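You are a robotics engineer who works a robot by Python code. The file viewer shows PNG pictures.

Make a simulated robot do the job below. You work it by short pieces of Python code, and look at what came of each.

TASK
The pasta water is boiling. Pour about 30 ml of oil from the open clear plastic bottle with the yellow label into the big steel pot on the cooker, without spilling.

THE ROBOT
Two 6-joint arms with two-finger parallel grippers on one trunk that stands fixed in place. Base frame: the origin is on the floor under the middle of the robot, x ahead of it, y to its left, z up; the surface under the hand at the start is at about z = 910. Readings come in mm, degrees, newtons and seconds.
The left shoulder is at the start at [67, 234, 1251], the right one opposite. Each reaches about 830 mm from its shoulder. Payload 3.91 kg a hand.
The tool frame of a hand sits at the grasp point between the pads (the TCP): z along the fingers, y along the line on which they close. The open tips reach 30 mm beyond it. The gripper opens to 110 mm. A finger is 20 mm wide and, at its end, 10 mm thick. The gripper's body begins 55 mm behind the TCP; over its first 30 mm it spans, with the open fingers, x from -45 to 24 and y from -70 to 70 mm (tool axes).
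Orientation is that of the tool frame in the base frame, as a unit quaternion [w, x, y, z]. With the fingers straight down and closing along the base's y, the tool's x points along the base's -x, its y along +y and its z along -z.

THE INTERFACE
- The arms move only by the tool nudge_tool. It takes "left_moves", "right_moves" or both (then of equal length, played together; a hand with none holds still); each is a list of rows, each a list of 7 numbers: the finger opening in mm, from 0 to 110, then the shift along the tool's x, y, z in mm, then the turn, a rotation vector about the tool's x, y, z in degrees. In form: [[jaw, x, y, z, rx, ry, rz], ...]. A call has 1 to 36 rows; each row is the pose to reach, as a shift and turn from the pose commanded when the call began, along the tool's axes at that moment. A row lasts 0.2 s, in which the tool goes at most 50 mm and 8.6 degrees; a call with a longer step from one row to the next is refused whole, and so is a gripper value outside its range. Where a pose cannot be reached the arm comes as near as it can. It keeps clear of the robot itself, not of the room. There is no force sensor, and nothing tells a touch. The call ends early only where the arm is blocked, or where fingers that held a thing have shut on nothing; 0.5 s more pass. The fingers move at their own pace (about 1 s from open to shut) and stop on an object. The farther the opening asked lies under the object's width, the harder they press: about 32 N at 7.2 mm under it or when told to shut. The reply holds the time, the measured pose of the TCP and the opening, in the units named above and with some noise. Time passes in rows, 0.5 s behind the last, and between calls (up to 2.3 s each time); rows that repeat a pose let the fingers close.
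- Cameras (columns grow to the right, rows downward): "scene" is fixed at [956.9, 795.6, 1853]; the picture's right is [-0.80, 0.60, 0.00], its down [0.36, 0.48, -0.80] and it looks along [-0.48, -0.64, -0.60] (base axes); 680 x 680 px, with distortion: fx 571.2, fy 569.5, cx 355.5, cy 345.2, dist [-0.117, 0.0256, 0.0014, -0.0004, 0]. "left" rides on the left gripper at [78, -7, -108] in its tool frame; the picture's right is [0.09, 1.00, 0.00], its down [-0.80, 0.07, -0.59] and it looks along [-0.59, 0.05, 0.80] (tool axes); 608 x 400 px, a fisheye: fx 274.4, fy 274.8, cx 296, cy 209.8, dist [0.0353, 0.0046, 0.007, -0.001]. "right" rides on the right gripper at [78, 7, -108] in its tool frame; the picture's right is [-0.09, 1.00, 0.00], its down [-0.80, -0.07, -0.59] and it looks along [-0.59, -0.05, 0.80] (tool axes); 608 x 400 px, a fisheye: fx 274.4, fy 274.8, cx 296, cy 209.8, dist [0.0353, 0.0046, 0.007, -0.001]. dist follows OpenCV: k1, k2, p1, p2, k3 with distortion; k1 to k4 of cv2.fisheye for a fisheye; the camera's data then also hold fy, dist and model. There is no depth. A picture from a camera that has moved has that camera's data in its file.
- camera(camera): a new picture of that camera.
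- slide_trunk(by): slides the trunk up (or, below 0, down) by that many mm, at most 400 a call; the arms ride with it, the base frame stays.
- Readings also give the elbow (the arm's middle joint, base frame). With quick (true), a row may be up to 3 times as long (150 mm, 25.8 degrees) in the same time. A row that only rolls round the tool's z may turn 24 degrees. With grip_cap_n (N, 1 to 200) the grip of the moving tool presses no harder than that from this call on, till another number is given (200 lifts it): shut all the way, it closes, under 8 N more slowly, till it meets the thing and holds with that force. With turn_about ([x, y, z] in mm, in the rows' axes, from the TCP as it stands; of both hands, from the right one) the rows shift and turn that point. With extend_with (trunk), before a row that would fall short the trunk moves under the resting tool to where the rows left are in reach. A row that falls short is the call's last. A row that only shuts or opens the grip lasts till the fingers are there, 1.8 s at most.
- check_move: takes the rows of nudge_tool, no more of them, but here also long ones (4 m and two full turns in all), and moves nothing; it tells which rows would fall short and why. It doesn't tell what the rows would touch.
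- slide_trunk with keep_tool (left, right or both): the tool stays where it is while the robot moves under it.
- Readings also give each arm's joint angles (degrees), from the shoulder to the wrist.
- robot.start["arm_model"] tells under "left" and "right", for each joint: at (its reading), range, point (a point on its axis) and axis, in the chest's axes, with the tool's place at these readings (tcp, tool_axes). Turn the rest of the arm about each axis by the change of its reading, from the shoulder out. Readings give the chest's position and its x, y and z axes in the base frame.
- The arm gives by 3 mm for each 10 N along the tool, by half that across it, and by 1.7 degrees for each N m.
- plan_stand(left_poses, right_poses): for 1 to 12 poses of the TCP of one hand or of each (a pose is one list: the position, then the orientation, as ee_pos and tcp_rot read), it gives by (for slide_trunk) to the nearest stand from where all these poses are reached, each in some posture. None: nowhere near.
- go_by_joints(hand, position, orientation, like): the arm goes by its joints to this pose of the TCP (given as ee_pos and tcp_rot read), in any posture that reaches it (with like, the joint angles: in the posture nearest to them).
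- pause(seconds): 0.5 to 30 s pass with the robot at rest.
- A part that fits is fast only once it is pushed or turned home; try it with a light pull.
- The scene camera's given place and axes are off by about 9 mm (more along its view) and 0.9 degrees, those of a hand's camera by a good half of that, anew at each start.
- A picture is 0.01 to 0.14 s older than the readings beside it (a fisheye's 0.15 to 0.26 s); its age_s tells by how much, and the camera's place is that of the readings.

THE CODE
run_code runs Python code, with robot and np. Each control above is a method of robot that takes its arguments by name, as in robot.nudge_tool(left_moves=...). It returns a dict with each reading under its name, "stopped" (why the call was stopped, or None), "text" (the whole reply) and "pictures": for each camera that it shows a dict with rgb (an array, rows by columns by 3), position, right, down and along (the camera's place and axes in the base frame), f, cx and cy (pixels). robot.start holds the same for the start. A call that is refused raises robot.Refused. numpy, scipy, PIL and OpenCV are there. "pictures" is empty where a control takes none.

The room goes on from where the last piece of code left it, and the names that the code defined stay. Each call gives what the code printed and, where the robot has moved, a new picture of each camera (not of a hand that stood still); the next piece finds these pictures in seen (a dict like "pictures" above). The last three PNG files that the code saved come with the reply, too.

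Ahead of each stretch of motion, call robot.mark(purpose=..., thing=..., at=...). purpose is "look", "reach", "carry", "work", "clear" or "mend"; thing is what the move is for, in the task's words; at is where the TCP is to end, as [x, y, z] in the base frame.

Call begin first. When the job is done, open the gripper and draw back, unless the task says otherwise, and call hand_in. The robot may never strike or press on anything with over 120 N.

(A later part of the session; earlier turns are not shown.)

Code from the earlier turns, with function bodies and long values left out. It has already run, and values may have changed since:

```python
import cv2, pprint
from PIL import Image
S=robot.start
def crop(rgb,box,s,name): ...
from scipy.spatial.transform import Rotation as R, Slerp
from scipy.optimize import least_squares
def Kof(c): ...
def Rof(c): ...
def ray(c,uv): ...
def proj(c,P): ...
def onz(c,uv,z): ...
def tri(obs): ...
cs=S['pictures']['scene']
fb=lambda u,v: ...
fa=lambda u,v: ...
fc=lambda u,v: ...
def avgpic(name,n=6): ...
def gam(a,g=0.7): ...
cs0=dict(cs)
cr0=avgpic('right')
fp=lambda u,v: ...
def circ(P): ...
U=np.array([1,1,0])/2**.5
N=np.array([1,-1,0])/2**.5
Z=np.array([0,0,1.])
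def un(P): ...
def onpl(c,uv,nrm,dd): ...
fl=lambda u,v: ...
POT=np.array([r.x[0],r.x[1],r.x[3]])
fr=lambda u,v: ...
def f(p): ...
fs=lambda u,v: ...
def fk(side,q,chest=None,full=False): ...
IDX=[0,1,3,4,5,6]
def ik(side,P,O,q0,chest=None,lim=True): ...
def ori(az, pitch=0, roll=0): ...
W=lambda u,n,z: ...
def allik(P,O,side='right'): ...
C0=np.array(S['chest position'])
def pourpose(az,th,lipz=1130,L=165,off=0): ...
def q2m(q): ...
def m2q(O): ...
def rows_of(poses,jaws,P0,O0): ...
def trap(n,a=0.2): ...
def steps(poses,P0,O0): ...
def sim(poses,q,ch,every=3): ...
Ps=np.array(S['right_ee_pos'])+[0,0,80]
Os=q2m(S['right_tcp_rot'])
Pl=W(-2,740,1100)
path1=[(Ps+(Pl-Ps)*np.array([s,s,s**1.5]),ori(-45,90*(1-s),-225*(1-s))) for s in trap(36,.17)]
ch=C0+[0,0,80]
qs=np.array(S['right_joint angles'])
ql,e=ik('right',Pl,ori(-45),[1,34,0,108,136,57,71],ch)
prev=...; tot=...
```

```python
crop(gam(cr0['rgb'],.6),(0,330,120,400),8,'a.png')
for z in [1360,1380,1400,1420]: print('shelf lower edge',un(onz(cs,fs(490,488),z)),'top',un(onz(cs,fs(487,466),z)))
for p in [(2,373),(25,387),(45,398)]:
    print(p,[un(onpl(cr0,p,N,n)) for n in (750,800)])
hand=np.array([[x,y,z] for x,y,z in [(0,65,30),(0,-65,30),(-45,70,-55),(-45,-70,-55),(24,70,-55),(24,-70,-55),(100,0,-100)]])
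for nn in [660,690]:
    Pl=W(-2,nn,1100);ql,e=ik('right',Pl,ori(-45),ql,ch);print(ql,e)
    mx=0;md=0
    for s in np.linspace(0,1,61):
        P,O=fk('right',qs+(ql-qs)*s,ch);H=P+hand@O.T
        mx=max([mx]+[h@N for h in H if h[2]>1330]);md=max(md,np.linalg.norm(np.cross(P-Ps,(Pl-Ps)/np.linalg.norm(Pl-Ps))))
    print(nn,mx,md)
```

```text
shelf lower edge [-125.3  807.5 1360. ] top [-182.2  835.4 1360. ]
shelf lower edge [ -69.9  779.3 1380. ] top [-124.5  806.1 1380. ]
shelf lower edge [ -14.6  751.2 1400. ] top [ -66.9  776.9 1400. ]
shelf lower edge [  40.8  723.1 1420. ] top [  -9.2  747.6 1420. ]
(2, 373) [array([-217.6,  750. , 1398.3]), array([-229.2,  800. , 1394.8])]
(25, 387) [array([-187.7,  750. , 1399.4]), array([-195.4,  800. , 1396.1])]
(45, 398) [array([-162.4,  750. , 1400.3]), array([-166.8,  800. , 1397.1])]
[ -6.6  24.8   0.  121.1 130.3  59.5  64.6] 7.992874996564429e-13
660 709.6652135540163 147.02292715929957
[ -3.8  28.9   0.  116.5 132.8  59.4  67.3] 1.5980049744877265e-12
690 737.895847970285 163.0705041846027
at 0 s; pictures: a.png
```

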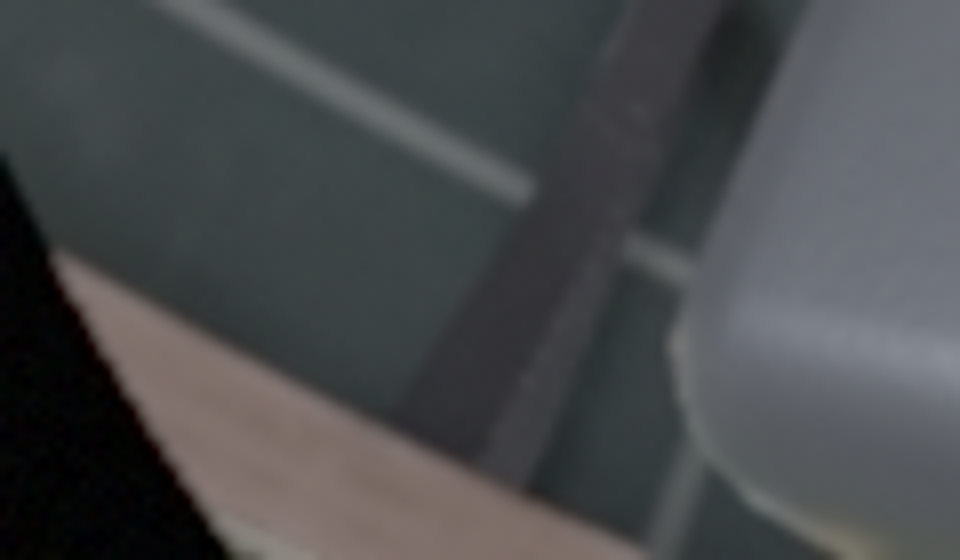

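```python
print([un(onpl(cr0,p,N,780)) for p in [(7,361),(81,399)]])
Pl=W(-2,680,1110);ql,e=ik('right',Pl,ori(-45),ql,ch);print(ql)
robot.mark(purpose='reach',thing='oil bottle with the yellow label',at=W(-2,932,1010).round().tolist())
r=robot.slide_trunk(by=80);print(r['text'])
try:
    r=robot.go_by_joints(hand='right',position=Pl.tolist(),orientation=m2q(ori(-45)),like=ql.tolist());print(r['text'])
except robot.Refused as e: print('refused',e)
```

```text
[array([-226.2,  780. , 1380.4]), array([-123.9,  780. , 1380.5])]
[ -4.2  28.7   0.  119.4 133.6  61.1  65.1]
time: 1.5
left_ee_pos: [471.6, 641.1, 1394.4]
left_tcp_rot: [-0.002, 0.0, 1.0, -0.001]
left_opening: 110.2
left_joint angles: [-47.1, 144.9, 0.0, 33.9, -20.0, 96.7, 141.3]
left_elbow: [248.4, 454.3, 1533.5]
right_ee_pos: [244.5, -355.3, 1395.6]
right_tcp_rot: [-0.001, 0.0, 1.0, 0.0]
right_opening: 109.9
right_joint angles: [47.7, 115.6, 0.0, 128.4, -38.8, 109.3, -130.9]
right_elbow: [52.6, -552.1, 1477.4]
trunk travel left (down, up): [-820.0, 120.0]
chest position: [4.8, 1.1, 1325.6]
chest axes: [[1.0, -0.0001, -0.0029], [0.0001, 1.0, -0.0001], [0.0029, 0.0001, 1.0]]
refused it found no way there; nothing moved
at 2 s; pictures: scene, right, left
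```

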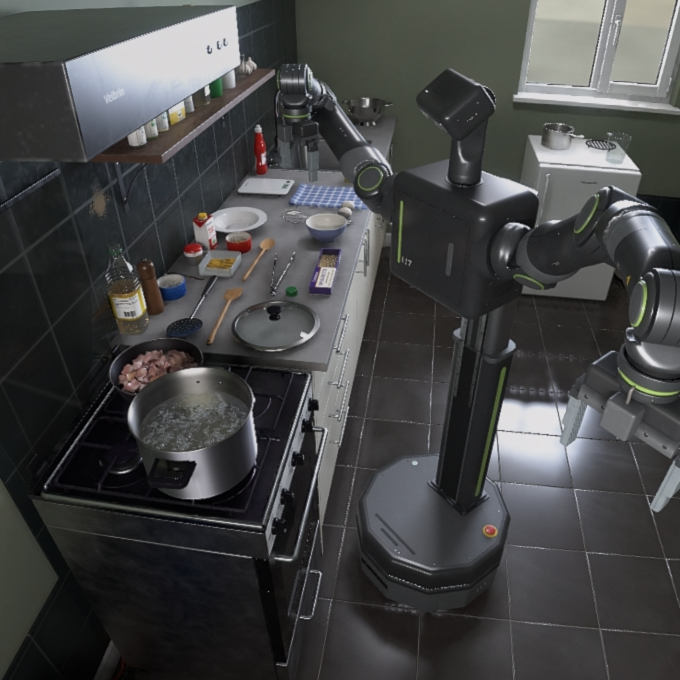

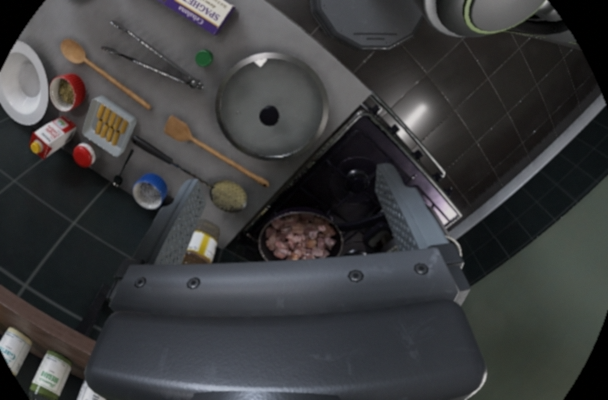

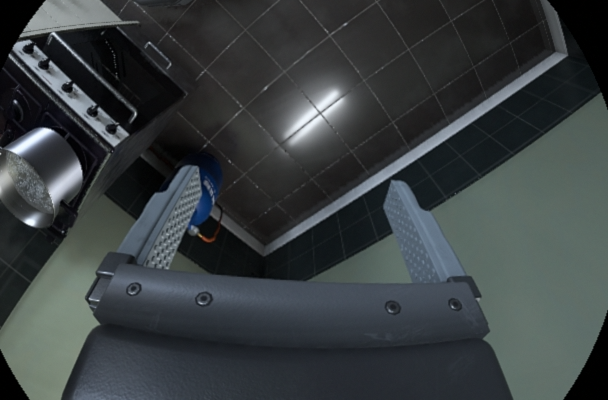

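```python
r0=r
ch=np.array(r0['chest position']);qs=np.array(r0['right_joint angles']);Ps=np.array(r0['right_ee_pos']);Os=q2m(r0['right_tcp_rot'])
ql,e=ik('right',Pl,ori(-45),ql,ch)
d0=Ps-fk('right',qs,ch)[0]
path1=[]
for s in trap(36,.15):
    P,O=fk('right',qs+(ql-qs)*s,ch);path1.append((P+d0*(1-s),R.from_matrix(O).as_matrix()))
print(steps(path1,Ps,Os))
rows=rows_of(path1,110,Ps,Os)
print(np.array(rows))
try: print(robot.check_move(right_moves=rows)['text'])
except robot.Refused as e: print('refused',e)
cr1=avgpic('right');cl1=avgpic('left')
crop(gam(cr1['rgb']),(150,170,410,280),5,'b.png')
crop(gam(cl1['rgb']),(0,110,140,270),6,'a.png')
```

```text
(np.float64(40.34322339797046), np.float64(11.959478783329788))
[[ 110.     0.4    1.6    0.8   -0.7    0.3    0.2]
 [ 110.     1.5    6.3    3.1   -2.5    1.8    1.1]
 [ 110.     3.7   14.1    6.3   -5.5    4.3    2.6]
 [ 110.     7.3   24.6    9.6   -9.5    8.2    4.8]
 [ 110.    12.6   37.4   11.6  -14.3   13.7    7.7]
 [ 110.    19.4   51.2   11.   -19.4   21.    11.2]
 [ 110.    26.3   63.2    7.1  -23.7   29.    14.8]
 [ 110.    32.7   72.7    0.2  -27.2   37.6   18.2]
 [ 110.    37.9   79.7   -9.2  -29.8   46.7   21.5]
 [ 110.    41.6   83.7  -20.7  -31.4   56.4   24.5]
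 [ 110.    43.3   84.8  -33.7  -32.    66.5   27.1]
 [ 110.    42.7   82.7  -47.5  -31.5   76.8   29.1]
 [ 110.    39.5   77.5  -61.5  -29.8   87.4   30.6]
 [ 110.    33.6   69.4  -74.8  -26.9   98.    31.2]
 [ 110.    25.    58.4  -86.8  -22.8  108.5   31. ]
 [ 110.    13.7   45.   -96.9  -17.3  118.7   29.7]
 [ 110.    -0.1   29.3 -104.2  -10.6  128.4   27.3]
 [ 110.   -16.1   11.8 -108.3   -2.6  137.3   23.7]
 [ 110.   -34.    -7.  -108.7    6.6  145.    18.7]
 [ 110.   -53.4  -26.6 -104.9   16.8  151.4   12.3]
 [ 110.   -73.8  -46.5  -96.8   27.8  156.     4.5]
 [ 110.   -94.7  -66.1  -84.1   39.4  158.6   -4.5]
 [ 110.  -115.6  -84.8  -66.9   51.3  158.8  -14.7]
 [ 110.  -136.1 -102.2  -45.3   63.   156.4  -25.7]
 [ 110.  -155.5 -117.7  -19.6   74.   151.4  -37.2]
 [ 110.  -173.5 -130.8   10.    84.   143.8  -48.9]
 [ 110.  -189.7 -141.1   42.8   92.6  133.8  -60.2]
 [ 110.  -203.7 -148.3   78.4   99.3  121.7  -70.7]
 [ 110.  -215.3 -152.1  116.   104.1  107.9  -80. ]
 [ 110.  -224.4 -152.3  155.   106.7   93.   -87.8]
 [ 110.  -230.7 -148.8  194.7  107.1   77.4  -93.9]
 [ 110.  -234.  -143.1  227.8  106.    64.4  -97.5]
 [ 110.  -235.3 -137.   253.2  104.2   54.3  -99.4]
 [ 110.  -235.6 -131.7  271.1  102.5   47.3 -100.3]
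 [ 110.  -235.6 -128.2  281.6  101.3   43.1 -100.6]
 [ 110.  -235.5 -126.9  285.1  100.9   41.7 -100.7]]
every row is in reach
at 2 s; pictures: scene, b.png, a.png
```

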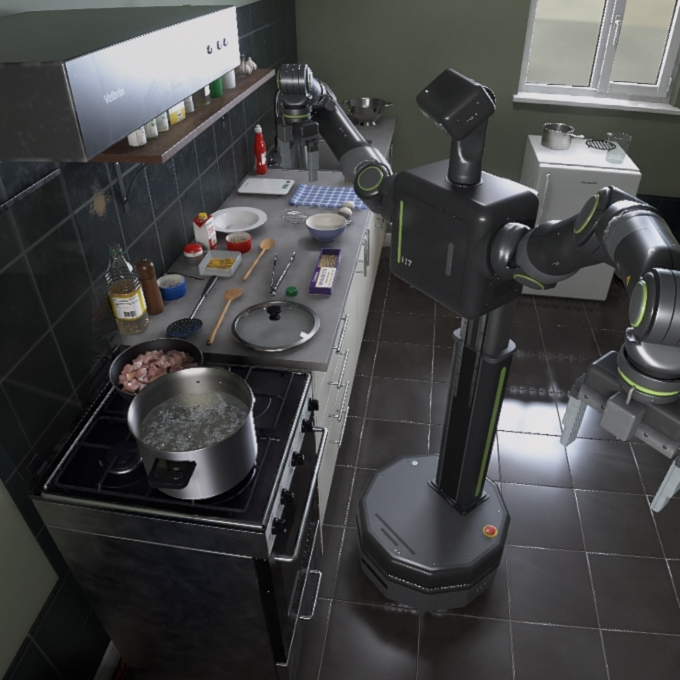

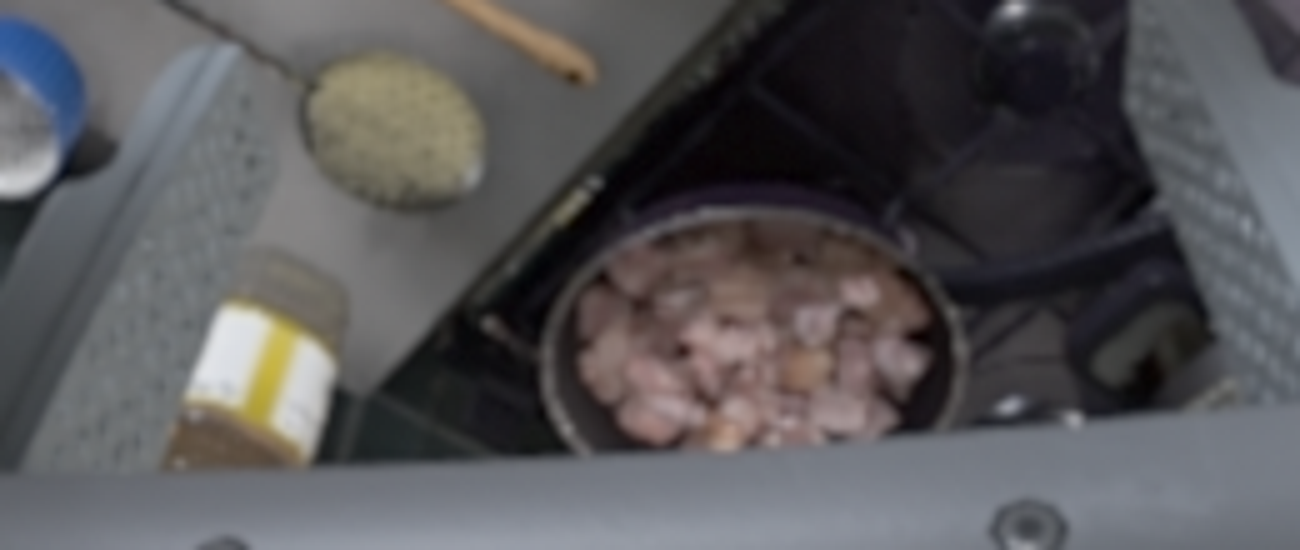

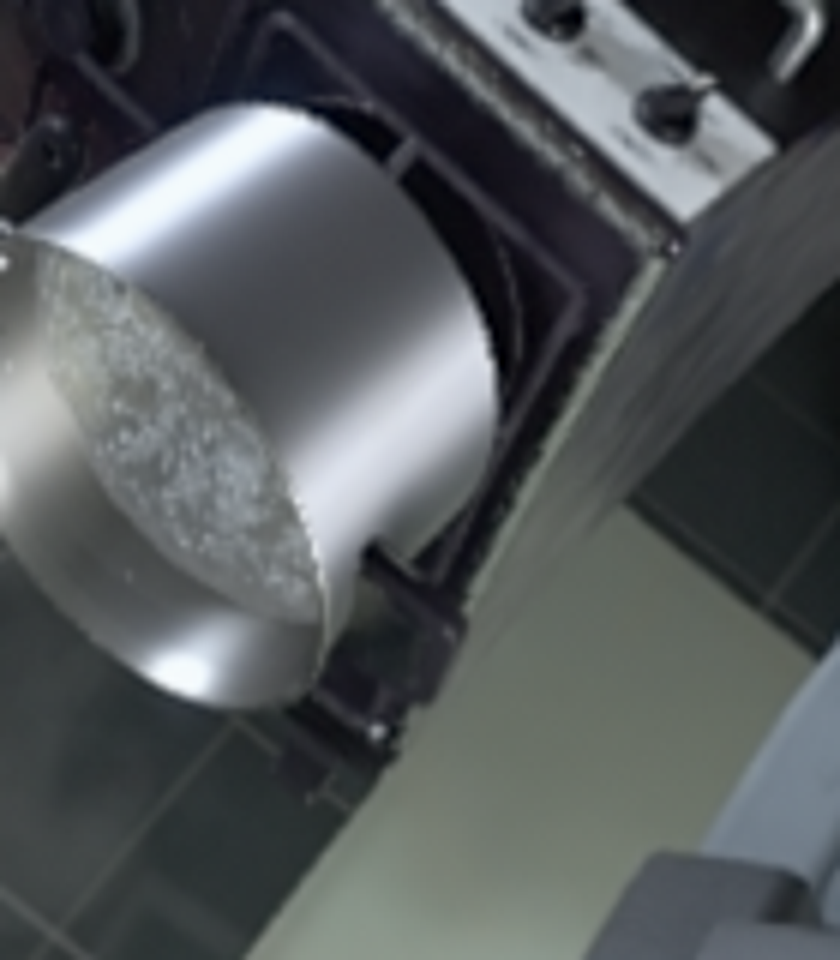

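```python
def qpath(x,s):
    B=np.stack([np.sin(np.pi*k*s) for k in (1,2,3)],-1)
    Q=qs+np.outer(s,ql-qs);Q[:,IDX]+=B@x.reshape(3,6);return Q
ss=np.linspace(0,1,21)
def cost(x):
    Q=qpath(x,ss);F=[fk('right',q,ch,True) for q in Q];res=[]
    for a,b in zip(F,F[1:]):
        res+=list((b[0]-a[0])/20)+list(R.from_matrix(a[1].T@b[1]).as_rotvec(degrees=True)/8.6)
    res+=list(np.diff(Q,axis=0).ravel()/25)
    res+=list(np.maximum(0,32-Q[:,5])/2)+list(np.maximum(0,Q[:,3]-134)/2)+list(np.maximum(0,Q[:,5]-110)/2)
    res+=[max(0,1030-f[2][3][2])/5 for f in F]
    return np.array(res)
o=least_squares(cost,np.zeros(18),max_nfev=25)
sd=np.linspace(0,1,201);Q=qpath(o.x,sd);F=[fk('right',q,ch,True) for q in Q]
ang=np.r_[0,np.cumsum([np.degrees(R.from_matrix(a[1].T@b[1]).magnitude()) for a,b in zip(F,F[1:])])]
print('turn',ang[-1],'len',sum(np.linalg.norm(a[0]-b[0]) for a,b in zip(F,F[1:])))
for i in range(0,201,20): print(Q[i],un(F[i][0]),'wr',un(F[i][2][5]),'el',un(F[i][2][3]),round(ang[i]))
print('max n near shelf',max(h@N for f in F for h in f[0]+hand@f[1].T if h[2]>1340))
```

```text
turn 207.80972611291557 len 590.5083015594164
[  47.7  115.6    0.   128.4  -38.8  109.3 -130.9] [ -79.9  422.7 1396.1] wr [ -80.1  422.8 1586.1] el [-348.8  429.8 1475.1] 0
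[  53.6   91.5    0.   131.   -18.7  110.5 -101.5] [ -62.8  360.6 1378.8] wr [ -54.3  445.1 1548.8] el [-283.2  523.8 1387.7] 27
[ 57.1  65.4   0.  132.7  -1.5 110.8 -73.7] [ -70.1  331.2 1381.5] wr [  -2.2  452.8 1510.8] el [-162.4  575.1 1301.3] 53
[ 56.6  39.1   0.  133.3  13.1 110.3 -48.6] [ -74.7  341.6 1382.2] wr [  61.3  442.5 1468.3] el [ -29.3  555.8 1216.3] 78
[ 51.5  18.3   0.  133.4  29.4 109.9 -26. ] [ -69.3  383.5 1369.7] wr [ 109.3  423.1 1421. ] el [  52.8  485.9 1142.7] 104
[ 42.6   8.8   0.  133.7  51.3 110.2  -5.5] [ -59.5  451.  1338.3] wr [ 124.8  417.1 1369.4] el [  59.   427.2 1086.4] 127
[ 31.5  11.5   0.  134.2  78.7 110.2  13.2] [ -54.2  529.1 1297.6] wr [ 107.9  431.5 1315. ] el [   1.5  409.1 1045.3] 148
[ 20.3  21.5   0.  134.  106.2 107.2  29.9] [ -53.3  597.  1261.5] wr [  71.1  453.5 1266.2] el [ -91.   411.4 1028.6] 166
[ 10.4  30.4   0.  131.7 126.   98.1  44. ] [ -46.8  644.7 1224.6] wr [  35.8  473.6 1223.8] el [-172.8  405.9 1033. ] 182
[  2.4  32.7   0.  126.6 134.3  82.   55.4] [ -29.   673.2 1175.5] wr [  13.1  487.9 1174. ] el [-217.1  381.1 1032.2] 195
[ -4.3  29.    0.  119.6 133.9  61.3  65.2] [  -2.  680. 1110.] wr [  -1.9  490.  1109.9] el [-232.9  338.5 1019. ] 208
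max n near shelf 546.9367850967744
at 2 s; pictures: none, as the robot has not moved
```

```python
def segd(p,a,b):
    t=np.clip((p-a)@(b-a)/((b-a)@(b-a)),0,1);return np.linalg.norm(p-a-t*(b-a))
def cost2(x):
    Q=qpath(x,ss);F=[fk('right',q,ch,True) for q in Q]
    ex=[max(0,165-min(segd(f[0]+f[1]@h,f[2][1],f[2][3]) for h in hand[:2]))/5 for f in F]
    return np.r_[cost(x),ex]
o=least_squares(cost2,o.x,max_nfev=25)
Q=qpath(o.x,sd);F=[fk('right',q,ch,True) for q in Q]
da=np.array([np.degrees(R.from_matrix(a[1].T@b[1]).magnitude()) for a,b in zip(F,F[1:])]);dp=np.array([np.linalg.norm(a[0]-b[0]) for a,b in zip(F,F[1:])])
print('turn',da.sum(),'len',dp.sum())
for i in range(0,201,20): print(Q[i],un(F[i][0]),'wr',un(F[i][2][5]),'el',un(F[i][2][3]))
m=np.r_[0,np.cumsum(((da/8.6)**4+(dp/45)**4)**.25)];m/=m[-1]
path1=[]
for s in np.interp(trap(36,.15),m,sd):
    P,O=fk('right',qpath(o.x,np.array([s]))[0],ch);path1.append((P+d0*(1-s),R.from_matrix(O).as_matrix()))
print(steps(path1,Ps,Os))
rows=rows_of(path1,110,Ps,Os)
print(robot.check_move(right_moves=rows)['text'])
```

```text
turn 320.9719248455999 len 482.99155850570685
[  47.7  115.6    0.   128.4  -38.8  109.3 -130.9] [ -79.9  422.7 1396.1] wr [ -80.1  422.8 1586.1] el [-348.8  429.8 1475.1]
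[  35.9  103.9    0.   112.4  -26.   107.8 -125.4] [ -45.2  447.9 1400.2] wr [ -76.7  546.9 1559.3] el [-325.9  480.6 1424.9]
[  29.1   87.3    0.    99.5  -12.9  107.2 -113.6] [ -22.1  485.4 1396.1] wr [ -77.2  651.6 1469.9] el [-297.4  519.7 1333.4]
[ 28.7  65.5   0.   92.2   2.  108.  -93.3] [  -8.2  512.8 1385.3] wr [ -32.8  697.9 1350.1] el [-233.8  534.5 1218.1]
[ 31.6  43.6   0.   92.   20.9 109.6 -66.8] [  -6.5  528.3 1373.1] wr [  63.3  671.7 1269.9] el [-137.   515.3 1128.6]
[ 32.6  28.4   0.   98.1  45.1 110.5 -39.4] [ -22.8  555.7 1345.6] wr [ 132.7  608.3 1249.9] el [ -66.1  477.4 1082.9]
[ 28.5  23.5   0.  107.9  72.6 109.  -15.2] [ -44.8  600.5 1299.6] wr [ 131.5  557.4 1243.6] el [ -62.2  447.6 1056.6]
[ 19.8  26.4   0.  117.4  98.8 103.3   5.2] [ -59.3  642.8 1256.5] wr [  87.8  527.  1224.1] el [-113.5  427.8 1039.2]
[  9.8  30.9   0.  122.9 118.5  92.9  24.1] [ -54.9  669.4 1217.5] wr [  42.3  507.8 1194.5] el [-177.   405.1 1033.5]
[  1.6  31.8   0.  123.1 129.3  78.3  43.9] [ -32.5  681.4 1169.2] wr [  13.7  497.5 1156.5] el [-217.2  375.  1029. ]
[ -4.3  29.    0.  119.6 133.9  61.3  65.2] [  -2.  680. 1110.] wr [  -1.9  490.  1109.9] el [-232.9  338.5 1019. ]
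(np.float64(27.7514190800825), np.float64(10.518363490894655))
every row is in reach
at 2 s; pictures: scene
```

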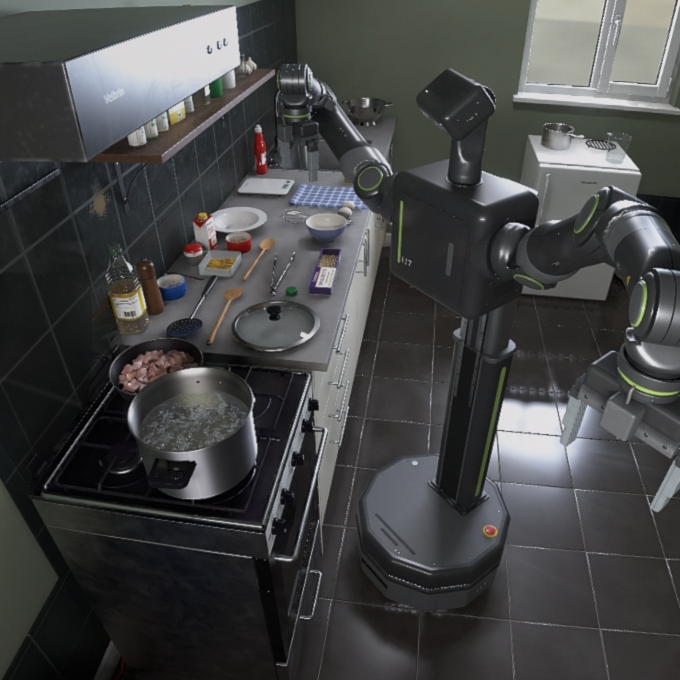

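```python
sols={}
def clr(f): return min(segd(f[0]+f[1]@h,f[2][1],f[2][3]) for h in hand)
for mg in [100,120]:
    def cost2(x):
        Q=qpath(x,ss);F=[fk('right',q,ch,True) for q in Q]
        return np.r_[cost(x),[max(0,mg-clr(f))/3 for f in F]]
    o=least_squares(cost2,np.zeros(18),max_nfev=20)
    Q=qpath(o.x,sd);F=[fk('right',q,ch,True) for q in Q]
    da=np.array([np.degrees(R.from_matrix(a[1].T@b[1]).magnitude()) for a,b in zip(F,F[1:])]);dp=np.array([np.linalg.norm(a[0]-b[0]) for a,b in zip(F,F[1:])])
    print(mg,'turn',da.sum(),'len',dp.sum())
    for i in range(0,201,20): print(Q[i],F[i][0],'wr',un(F[i][2][5]),'el',un(F[i][2][3]),round(clr(F[i])))
    m=np.r_[0,np.cumsum(((da/8.6)**4+(dp/45)**4+(np.abs(np.diff(Q,axis=0)).max(1)/10)**4)**.25)];m/=m[-1]
    path1=[]
    for s in np.interp(trap(36,.12),m,sd):
        P,O=fk('right',qpath(o.x,np.array([s]))[0],ch);path1.append((P+d0*(1-s),R.from_matrix(O).as_matrix()))
    print(steps(path1,Ps,Os));sols[mg]=path1
    print(robot.check_move(right_moves=rows_of(path1,110,Ps,Os))['text'])
```

```text
100 turn 278.87743774081684 len 484.7458794131623
[  47.7  115.6    0.   128.4  -38.8  109.3 -130.9] [ 242.4 -355.4 1396.1] wr [ -80.1  422.8 1586.1] el [-348.8  429.8 1475.1] 120
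[  40.4   99.7    0.   119.3  -23.6  109.8 -114.8] [ 256.3 -329.6 1388.9] wr [ -63.   515.6 1549.3] el [-316.1  494.8 1407.7] 129
[ 36.   80.2   0.  112.2  -9.  110.2 -96. ] [ 272.4 -319.6 1391. ] wr [ -33.3  590.1 1472.9] el [-266.3  538.  1307. ] 100
[ 35.   57.5   0.  108.5   6.  110.4 -73.8] [ 287.9 -323.5 1390.2] wr [  27.8  614.6 1382.8] el [-183.7  543.6 1196.3] 113
[ 35.   36.5   0.  109.2  23.7 110.4 -49.1] [ 301.9 -344.3 1378.3] wr [  99.4  583.4 1320.4] el [ -92.5  507.9 1115.4] 150
[ 32.5  23.6   0.  113.7  46.  109.8 -24.6] [ 322.6 -387.  1347. ] wr [ 131.8  535.7 1287.9] el [ -45.5  460.1 1070.2] 178
[ 25.6  21.    0.  120.   72.  107.4  -2.4] [ 351.1 -441.  1303.3] wr [ 113.2  506.4 1258.8] el [ -64.5  428.7 1042.2] 173
[ 15.9  25.7   0.  125.3  97.3 101.9  16.9] [ 381.4 -485.8 1263.4] wr [  68.9  493.6 1225.7] el [-128.6  410.8 1029. ] 203
[  6.5  31.1   0.  127.1 116.9  92.   33.9] [ 414.1 -506.3 1223. ] wr [  28.6  488.5 1192.3] el [-193.1  392.5 1030.4] 241
[ -0.2  32.2   0.  124.8 128.3  78.   49.7] [ 448.5 -503.3 1171.3] wr [   6.2  489.2 1154.8] el [-226.7  368.5 1029.5] 285
[ -4.3  29.    0.  119.6 133.9  61.3  65.2] [ 479.4 -482.2 1110. ] wr [  -1.9  490.  1109.9] el [-232.9  338.5 1019. ] 332
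(np.float64(30.50195268742563), np.float64(9.251624691954703))
every row is in reach
120 turn 288.48959758488024 len 472.61474473016006
[  47.7  115.6    0.   128.4  -38.8  109.3 -130.9] [ 242.4 -355.4 1396.1] wr [ -80.1  422.8 1586.1] el [-348.8  429.8 1475.1] 120
[  39.6  100.5    0.   116.   -23.6  109.9 -117.6] [ 266.3 -336.7 1397.9] wr [ -69.1  530.2 1555.8] el [-318.2  492.3 1410.7] 139
[  34.9   81.     0.   106.8   -9.   110.2 -100.5] [ 292.6 -332.9 1399. ] wr [ -44.2  617.  1471.9] el [-271.   535.5 1309.3] 120
[ 34.2  57.5   0.  103.1   6.1 110.2 -78.2] [ 311.9 -334.8 1392.4] wr [  22.6  641.8 1369.6] el [-186.7  541.9 1194.3] 129
[ 35.   35.5   0.  105.2  24.5 110.3 -52.7] [ 321.6 -349.5 1377.3] wr [ 106.2  598.4 1307.4] el [ -87.7  505.  1111.9] 155
[ 33.5  21.7   0.  111.8  48.2 110.3 -27.7] [ 337.4 -389.  1342.5] wr [ 143.5  537.4 1286.6] el [ -32.5  456.2 1069.8] 188
[ 27.7  19.    0.  119.8  75.9 109.2  -5.8] [ 365.4 -439.5 1294.9] wr [ 123.4  502.3 1267.9] el [ -47.   427.8 1044.4] 179
[ 18.4  24.3   0.  125.9 102.4 104.7  12.8] [ 394.7 -480.8 1254.4] wr [  77.3  489.6 1238.9] el [-111.6  415.  1030.7] 204
[  8.7  30.5   0.  127.9 121.9  95.1  29.7] [ 423.1 -501.1 1216.4] wr [  35.5  487.  1204.3] el [-180.8  399.3 1030.9] 238
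[  1.1  32.1   0.  125.2 131.4  80.   47. ] [ 452.8 -500.6 1168.9] wr [  10.8  489.6 1162.1] el [-220.5  373.4 1029.5] 281
[ -4.3  29.    0.  119.6 133.9  61.3  65.2] [ 479.4 -482.2 1110. ] wr [  -1.9  490.  1109.9] el [-232.9  338.5 1019. ] 332
(np.float64(29.193695275056022), np.float64(9.634612930942044))
every row is in reach
at 2 s; pictures: scene
```

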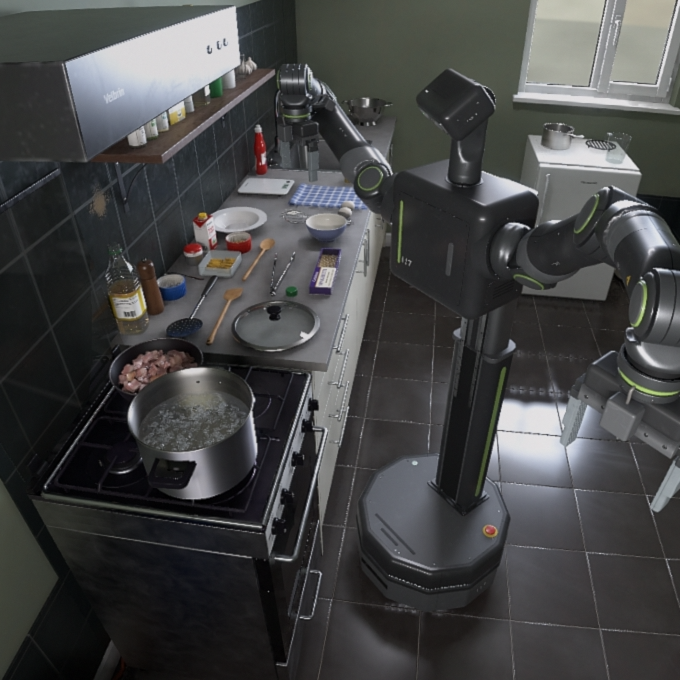

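```python
def resample(poses,n,a,wp=45):
    Pp=np.array([p for p,o in poses]);Rr=R.from_matrix([o for p,o in poses])
    da=np.degrees((Rr[:-1].inv()*Rr[1:]).magnitude());dp=np.linalg.norm(np.diff(Pp,axis=0),axis=1)
    m=np.r_[0,np.cumsum(np.maximum(da/8.6,dp/wp)+1e-9)];m/=m[-1]
    s=np.clip(trap(n,a),0,1);Oi=Slerp(m,Rr)(s).as_matrix()
    return [(np.array([np.interp(t,m,Pp[:,k]) for k in range(3)]),Oi[i]) for i,t in enumerate(s)]
path1=resample([(Ps,Os)]+sols[100],36,.085);print(steps(path1,Ps,Os))
rows=rows_of(path1,110,Ps,Os)
t=robot.check_move(right_moves=rows)['text'];print(t)
if 'every row is in reach' in t:
    r=robot.nudge_tool(right_moves=rows);print(r['text'])
    print(un(np.array(r['right_ee_pos'])),R.from_matrix(ori(-45).T@q2m(r['right_tcp_rot'])).as_rotvec(degrees=True))
```

```text
(np.float64(31.050778165974588), np.float64(8.460801225606856))
every row is in reach
time: 9.2
left_ee_pos: [471.0, 641.8, 1393.5]
left_tcp_rot: [-0.002, 0.0, 1.0, -0.001]
left_opening: 110.2
left_joint angles: [-47.0, 144.9, 0.0, 33.7, -20.0, 96.9, 141.2]
left_elbow: [250.0, 455.5, 1529.9]
right_ee_pos: [479.5, -483.2, 1110.5]
right_tcp_rot: [0.271, 0.653, -0.272, 0.653]
right_opening: 109.9
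right_joint angles: [-4.5, 29.4, 0.0, 120.0, 134.1, 61.6, 65.5]
right_elbow: [70.8, -406.3, 1022.3]
right joints allow a turn about the tool's z of: [100.0, -230.0]
trunk travel left (down, up): [-820.0, 120.0]
chest position: [4.1, 1.3, 1324.5]
chest axes: [[1.0, 0.0, -0.003], [0.0, 1.0, -0.0007], [0.003, 0.0007, 1.0]]
[  -2.6  680.7 1110.5] [-0.2 -0.   0.1]
at 9 s; pictures: scene, right
```

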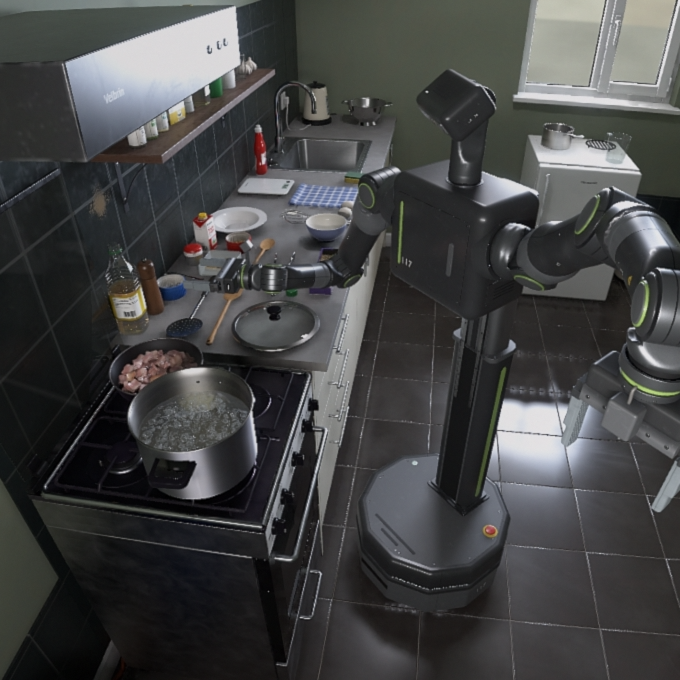

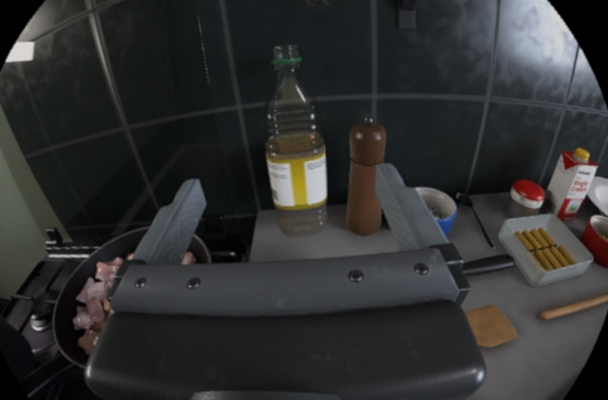

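```python
Pc,Oc=Pl.copy(),ori(-45)
cr2=avgpic('right',10)
crop(gam(cr2['rgb'],.6),(240,30,400,250),5,'a.png')
def ortho(c,org,ex,ey,xs,ys,g=.6):
    X,Y=np.meshgrid(xs,ys);P=org+X.reshape(-1,1)*ex+Y.reshape(-1,1)*ey
    uv=proj(c,P).reshape(*X.shape,2).astype(np.float32)
    return gam(cv2.remap(np.asarray(c['rgb'],np.float32),uv[...,0],uv[...,1],cv2.INTER_CUBIC),g)
def ticks(im,xs,ys,st=10):
    im=im.copy()
    for i,x in enumerate(xs):
        if abs(x/st-round(x/st))<1e-6: cv2.line(im,(i,0),(i,10),(255,255,0));cv2.putText(im,str(int(round(x))),(i-10,22),0,.35,(255,255,0))
    for i,y in enumerate(ys):
        if abs(y/st-round(y/st))<1e-6: cv2.line(im,(0,i),(10,i),(255,255,0));cv2.putText(im,str(int(round(y))),(12,i+4),0,.35,(255,255,0))
    return im
xs=np.arange(-80,140,.25);ys=np.arange(1190,860,-.25)
Image.fromarray(ticks(ortho(cr2,N*932,-U,Z,xs,ys),xs,ys)).save('b.png')
print(un(cr2['position']))
```

```text
[  -8.6  571.7 1187.6]
at 9 s; pictures: a.png, b.png
```

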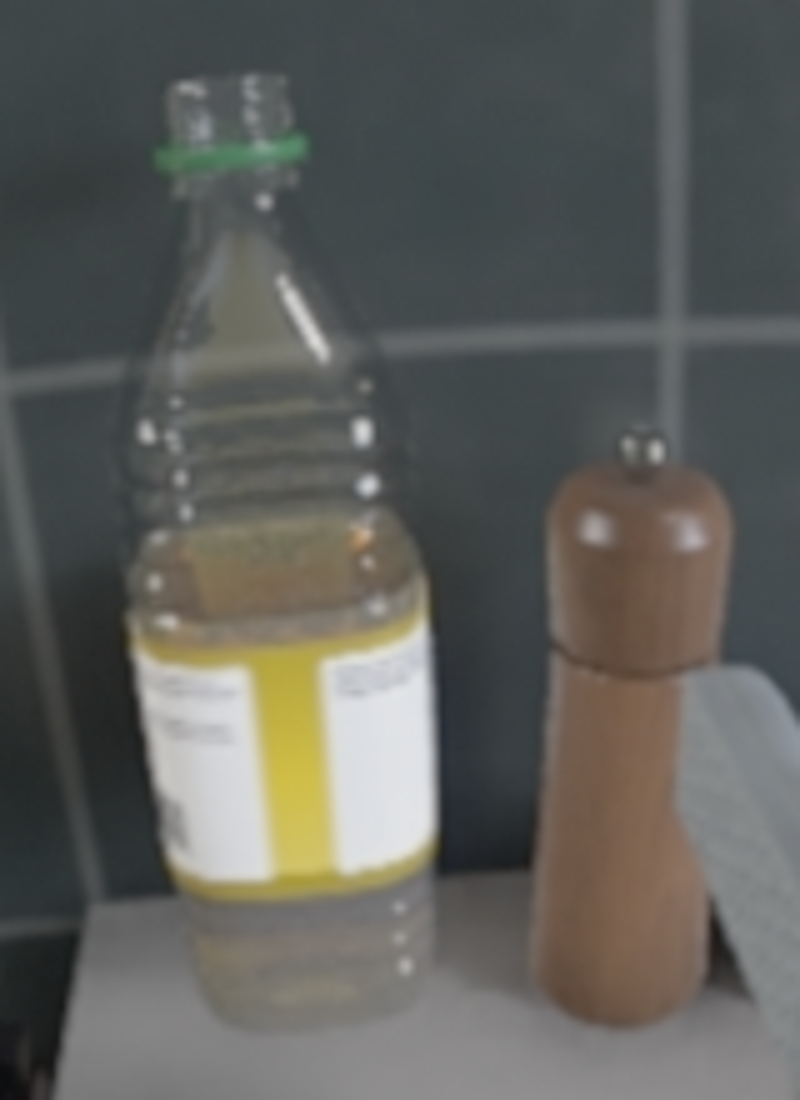

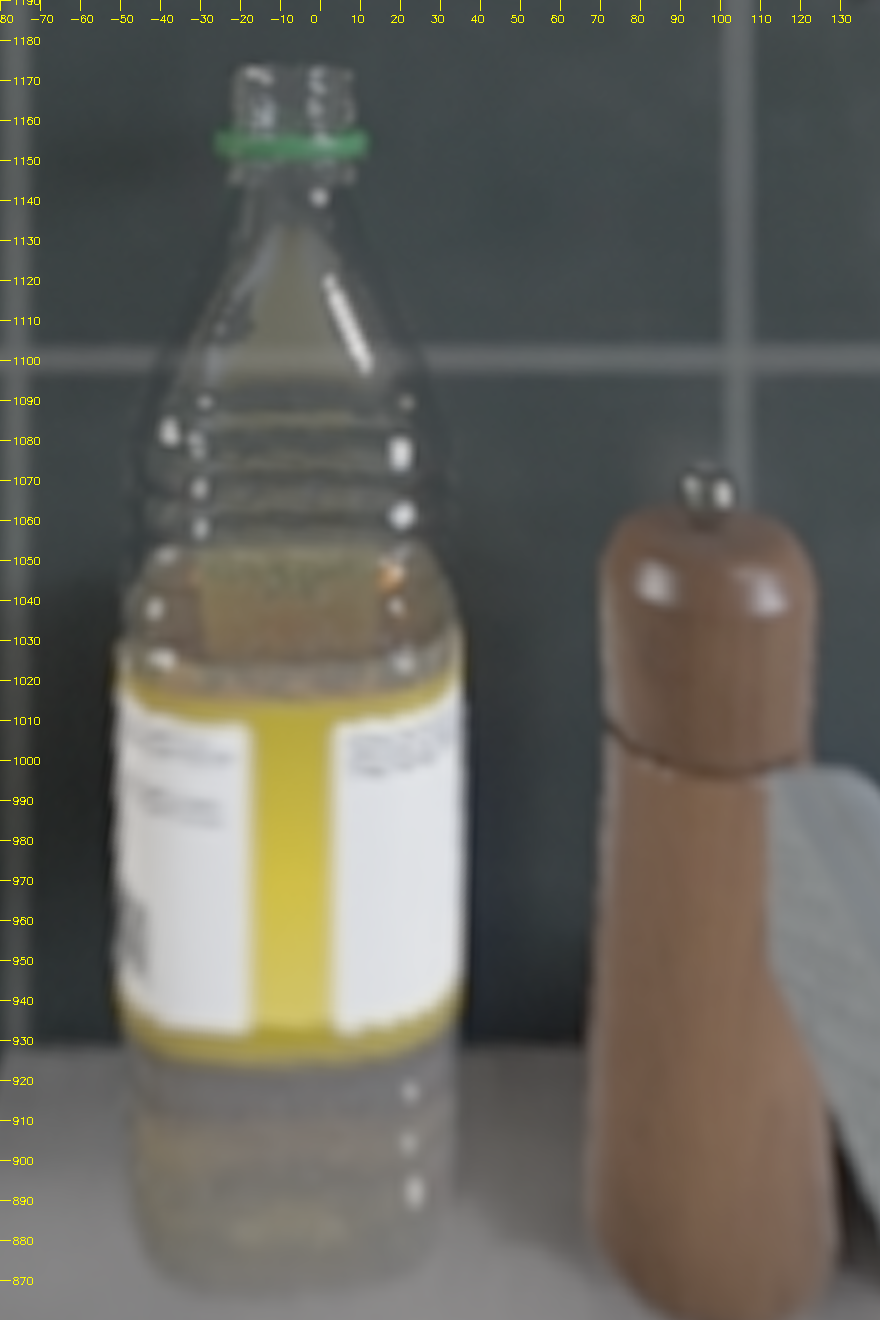

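```python
crop(gam(cr2['rgb'],.6),(308,60,608,340),4,'a.png')
crop(gam(cr1['rgb'],.6),(0,20,300,300),4,'b.png')
crop(gam(cs0['rgb'],.6),(60,150,310,360),5,'c.png')
```

```text
at 9 s; pictures: a.png, b.png, c.png
```

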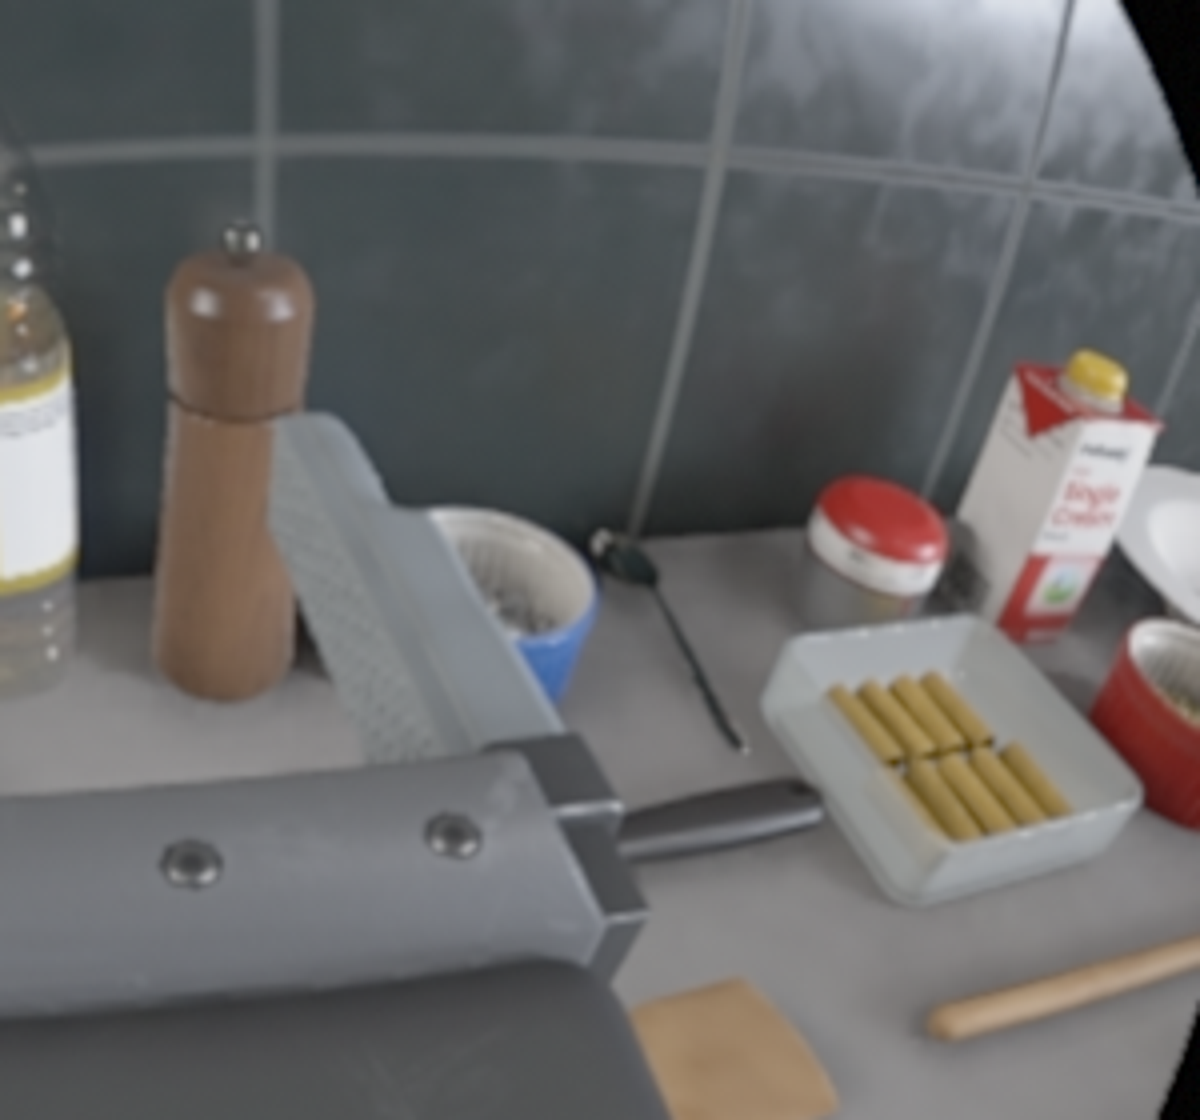

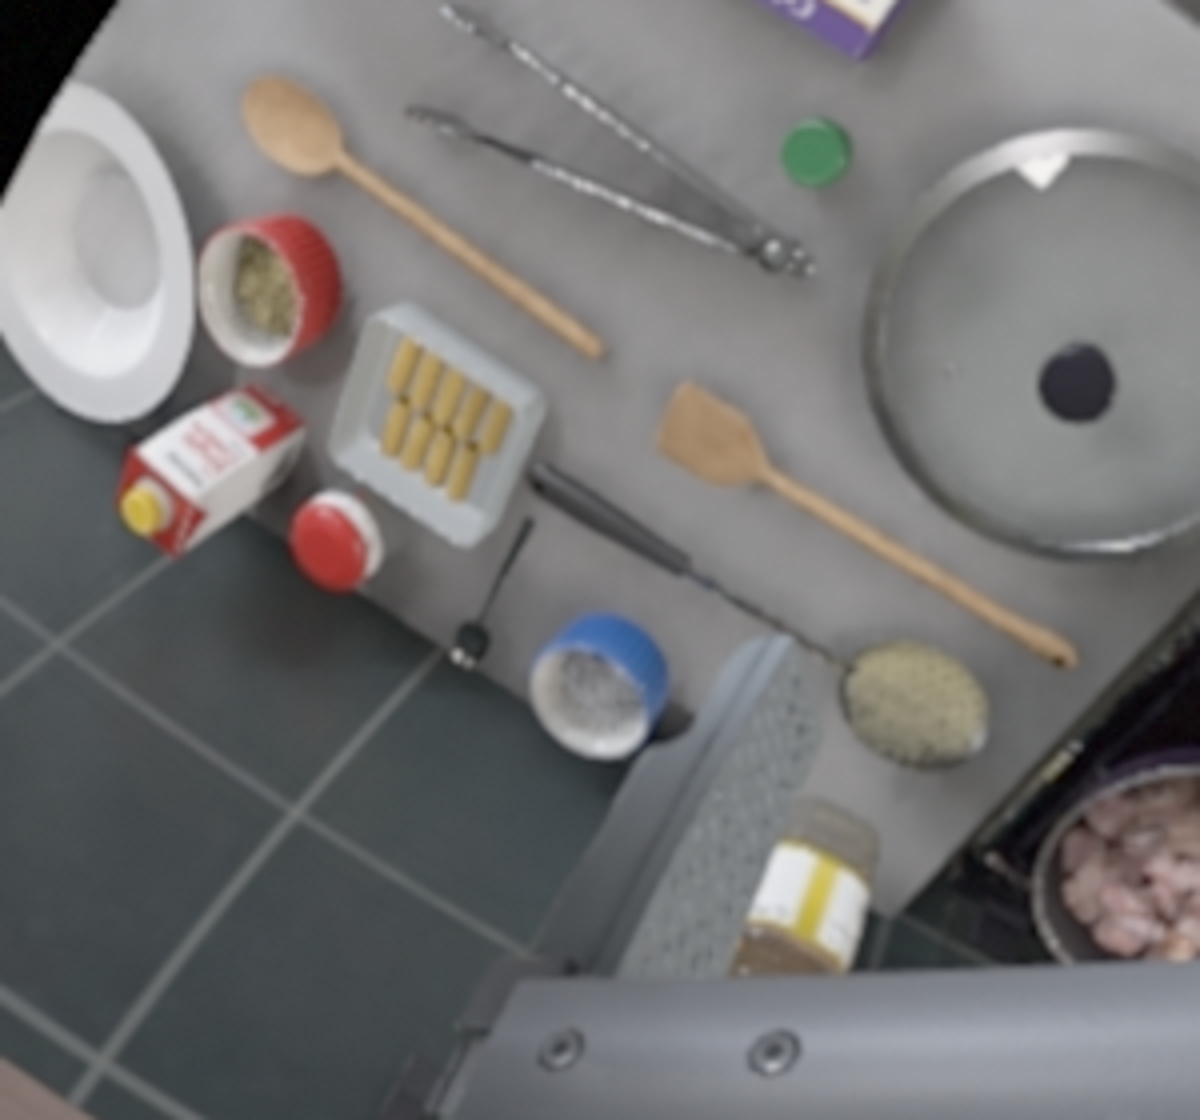

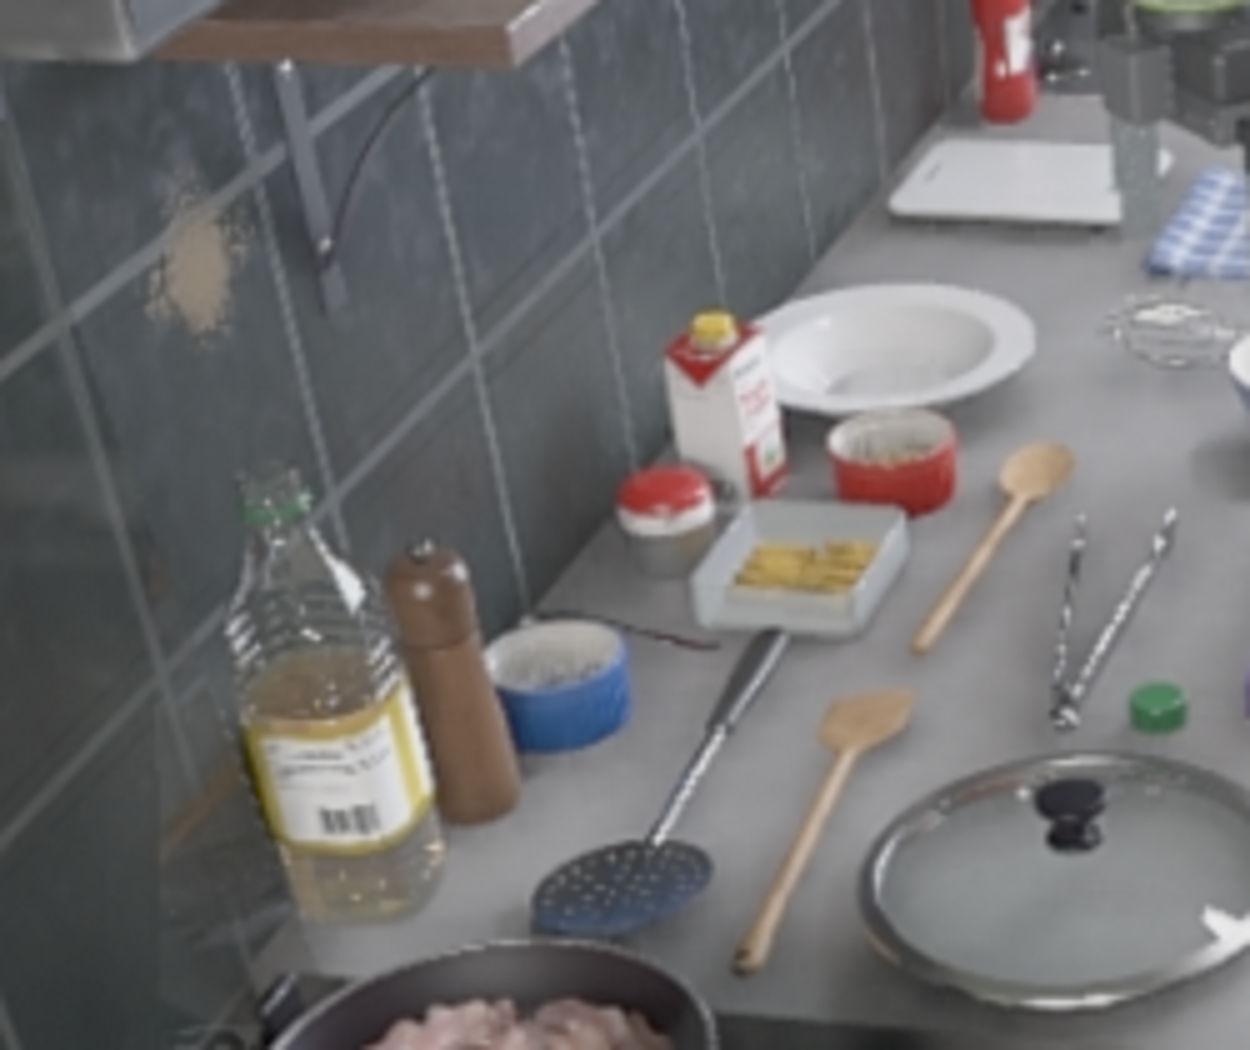

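```python
mk=lambda x0,y0,s:(lambda u,v:(x0+(u+.5)/s-.5,y0+(v+.5)/s-.5))
A2=mk(308,60,4);B1=mk(0,20,4);CS=mk(60,150,5);A2b=mk(240,30,5)
cams={'s':cs0,'r0':cr0,'r1':cr1,'r2':cr2}
obs={
't1':{'r2':A2(265,145),'s':CS(331,500)},
't2':{'r2':A2(718,157),'r1':B1(296,813),'s':CS(476,356),'r0':fc(142,614)},
't3':{'r2':A2(1026,188),'r1':B1(57,646),'s':CS(596,236)},
't0':{'r2':A2b(3,384),'s':CS(158,680)},
'milk':{'r2':A2(1097,374),'r1':B1(143,510),'s':CS(713,324),'r0':fc(33,409)},
'red':{'r2':A2(883,520),'r1':B1(329,545),'s':CS(664,490),'r0':fc(161,430)},
'spoon':{'r2':A2(940,1023),'r1':B1(597,349),'s':CS(921,644),'r0':fc(333,296)},
'tsp':{'r2':A2(744,750),'r1':B1(530,518),'s':CS(720,647),'r0':fc(293,409)},
'spatc':{'r2':A2(742,980),'r1':B1(657,447)},
'spatd':{'r2':A2(838,1105),'r1':B1(686,380),'s':CS(914,691)},
'cap':{'r1':B1(816,153),'s':CS(1158,707),'r0':fc(479,157)},
'knob':{'r1':B1(1077,383),'s':CS(1070,800),'r0':fc(665,322)},
'spat':{'r1':B1(1068,657),'s':CS(747,964),'r0':fc(661,506)},
'mill':{'r2':A2(241,240),'s':CS(423,548)},
'ring':{'r2':A2b(232,155),'s':CS(277,505)},
'corner':{'r2':A2b(88,905),'r1':B1(891,918)},
'fcorner':{'s':fb(922,552),'r0':fc(954,256)},
}
del obs['fcorner']
def adj(c,x):
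    c=dict(c);Rm=Rof(c);c['position']=c['position']+Rm@x[:3];Rm=Rm@R.from_rotvec(x[3:],degrees=True).as_matrix()
    c['right'],c['down'],c['along']=Rm.T;return c
names=list(obs)
X0=np.array([tri([(cams[k],v) for k,v in obs[n].items()])[0] for n in names])
def f(x):
    cc={k:adj(c,x[:6] if k=='s' else x[6:12]) for k,c in cams.items()};X=x[12:].reshape(-1,3);res=[]
    for n,P in zip(names,X):
        for k,v in obs[n].items(): res+=list((proj(cc[k],P)-v)/.5)
    res+=[(X[i,2]-X[0,2])/.5 for i in (1,2,3)]
    return np.r_[res,x[:3]/6,x[3:6]/.5,x[6:9]/3,x[9:12]/.3]
o=least_squares(f,np.r_[np.zeros(12),X0.ravel()],loss='soft_l1')
np.set_printoptions(precision=2);XS,XR=o.x[:6],o.x[6:12];print(XS,XR,np.std(o.fun))
for n,P in zip(names,o.x[12:].reshape(-1,3)): print(n,un(P))
c2=adj(cr2,XR);csA=adj(cs0,XS)
def sup(a,p,t,b=None):
    b=b or a
    return np.stack([a*np.sign(np.cos(t))*np.abs(np.cos(t))**(2/p),b*np.sign(np.sin(t))*np.abs(np.sin(t))**(2/p)],1)
tt=np.linspace(0,2*np.pi,720)
def sq(a,p,t=tt):
    rr=a/(np.abs(np.cos(t))**p+np.abs(np.sin(t))**p)**(1/p);return np.stack([rr*np.cos(t),rr*np.sin(t)],1)
def ringW(u,n,z,a,p,yaw):
    q=sq(a,p)@R.from_euler('z',yaw,degrees=True).as_matrix()[:2,:2].T
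    return W(u,n,z)+q[:,:1]*N+q[:,1:]*U
def overlay(c,curves,box,s,name,g=.6):
    x0,y0,x1,y1=box
    im=np.array(Image.fromarray(gam(c['rgb'],g)).crop(box).resize((int((x1-x0)*s),int((y1-y0)*s)),Image.BICUBIC))
    for P in curves:
        uv=(proj(c,P)-[x0,y0]+.5)*s-.5
        for p in uv[::max(1,len(uv)//90)]: cv2.circle(im,(int(round(p[0])),int(round(p[1]))),1,(255,0,0),-1)
    Image.fromarray(im).save(name)
bu,bn,bz=un(o.x[12:].reshape(-1,3)[names.index('ring')])
cv=[ringW(bu,bn,z,40,3.5,0) for z in (955,1035)]+[ringW(bu,bn,bz,18,2,0),ringW(bu,bn,908,35,3.5,0)]
overlay(c2,cv,(240,30,400,250),5,'a.png');overlay(csA,cv,(80,220,220,360),7,'b.png')
```

```text
[-3.02  0.58  3.31 -0.08  0.19 -0.15] [ 1.24 -3.25 -0.26 -0.43  0.3   0.24] 0.6885964146839069
t1 [-118.58  970.98 1090.34]
t2 [-317.6   969.18 1090.39]
t3 [-517.02  968.56 1090.33]
t0 [  79.6   973.18 1090.17]
milk [-501.23  884.47 1033.57]
red [-403.23  896.18  954.53]
spoon [-297.12  688.78  909.47]
tsp [-293.5   823.64  902.31]
spatc [-238.62  726.79  900.24]
spatd [-241.48  672.65  910.66]
cap [-244.17  518.54  909.48]
knob [-60.61 522.94 959.63]
spat [ 49.35 683.94 909.01]
mill [ -93.07  903.71 1076.67]
ring [   3.11  926.6  1154.05]
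corner [ 86.67 979.44 892.07]
at 9 s; pictures: a.png, b.png
```

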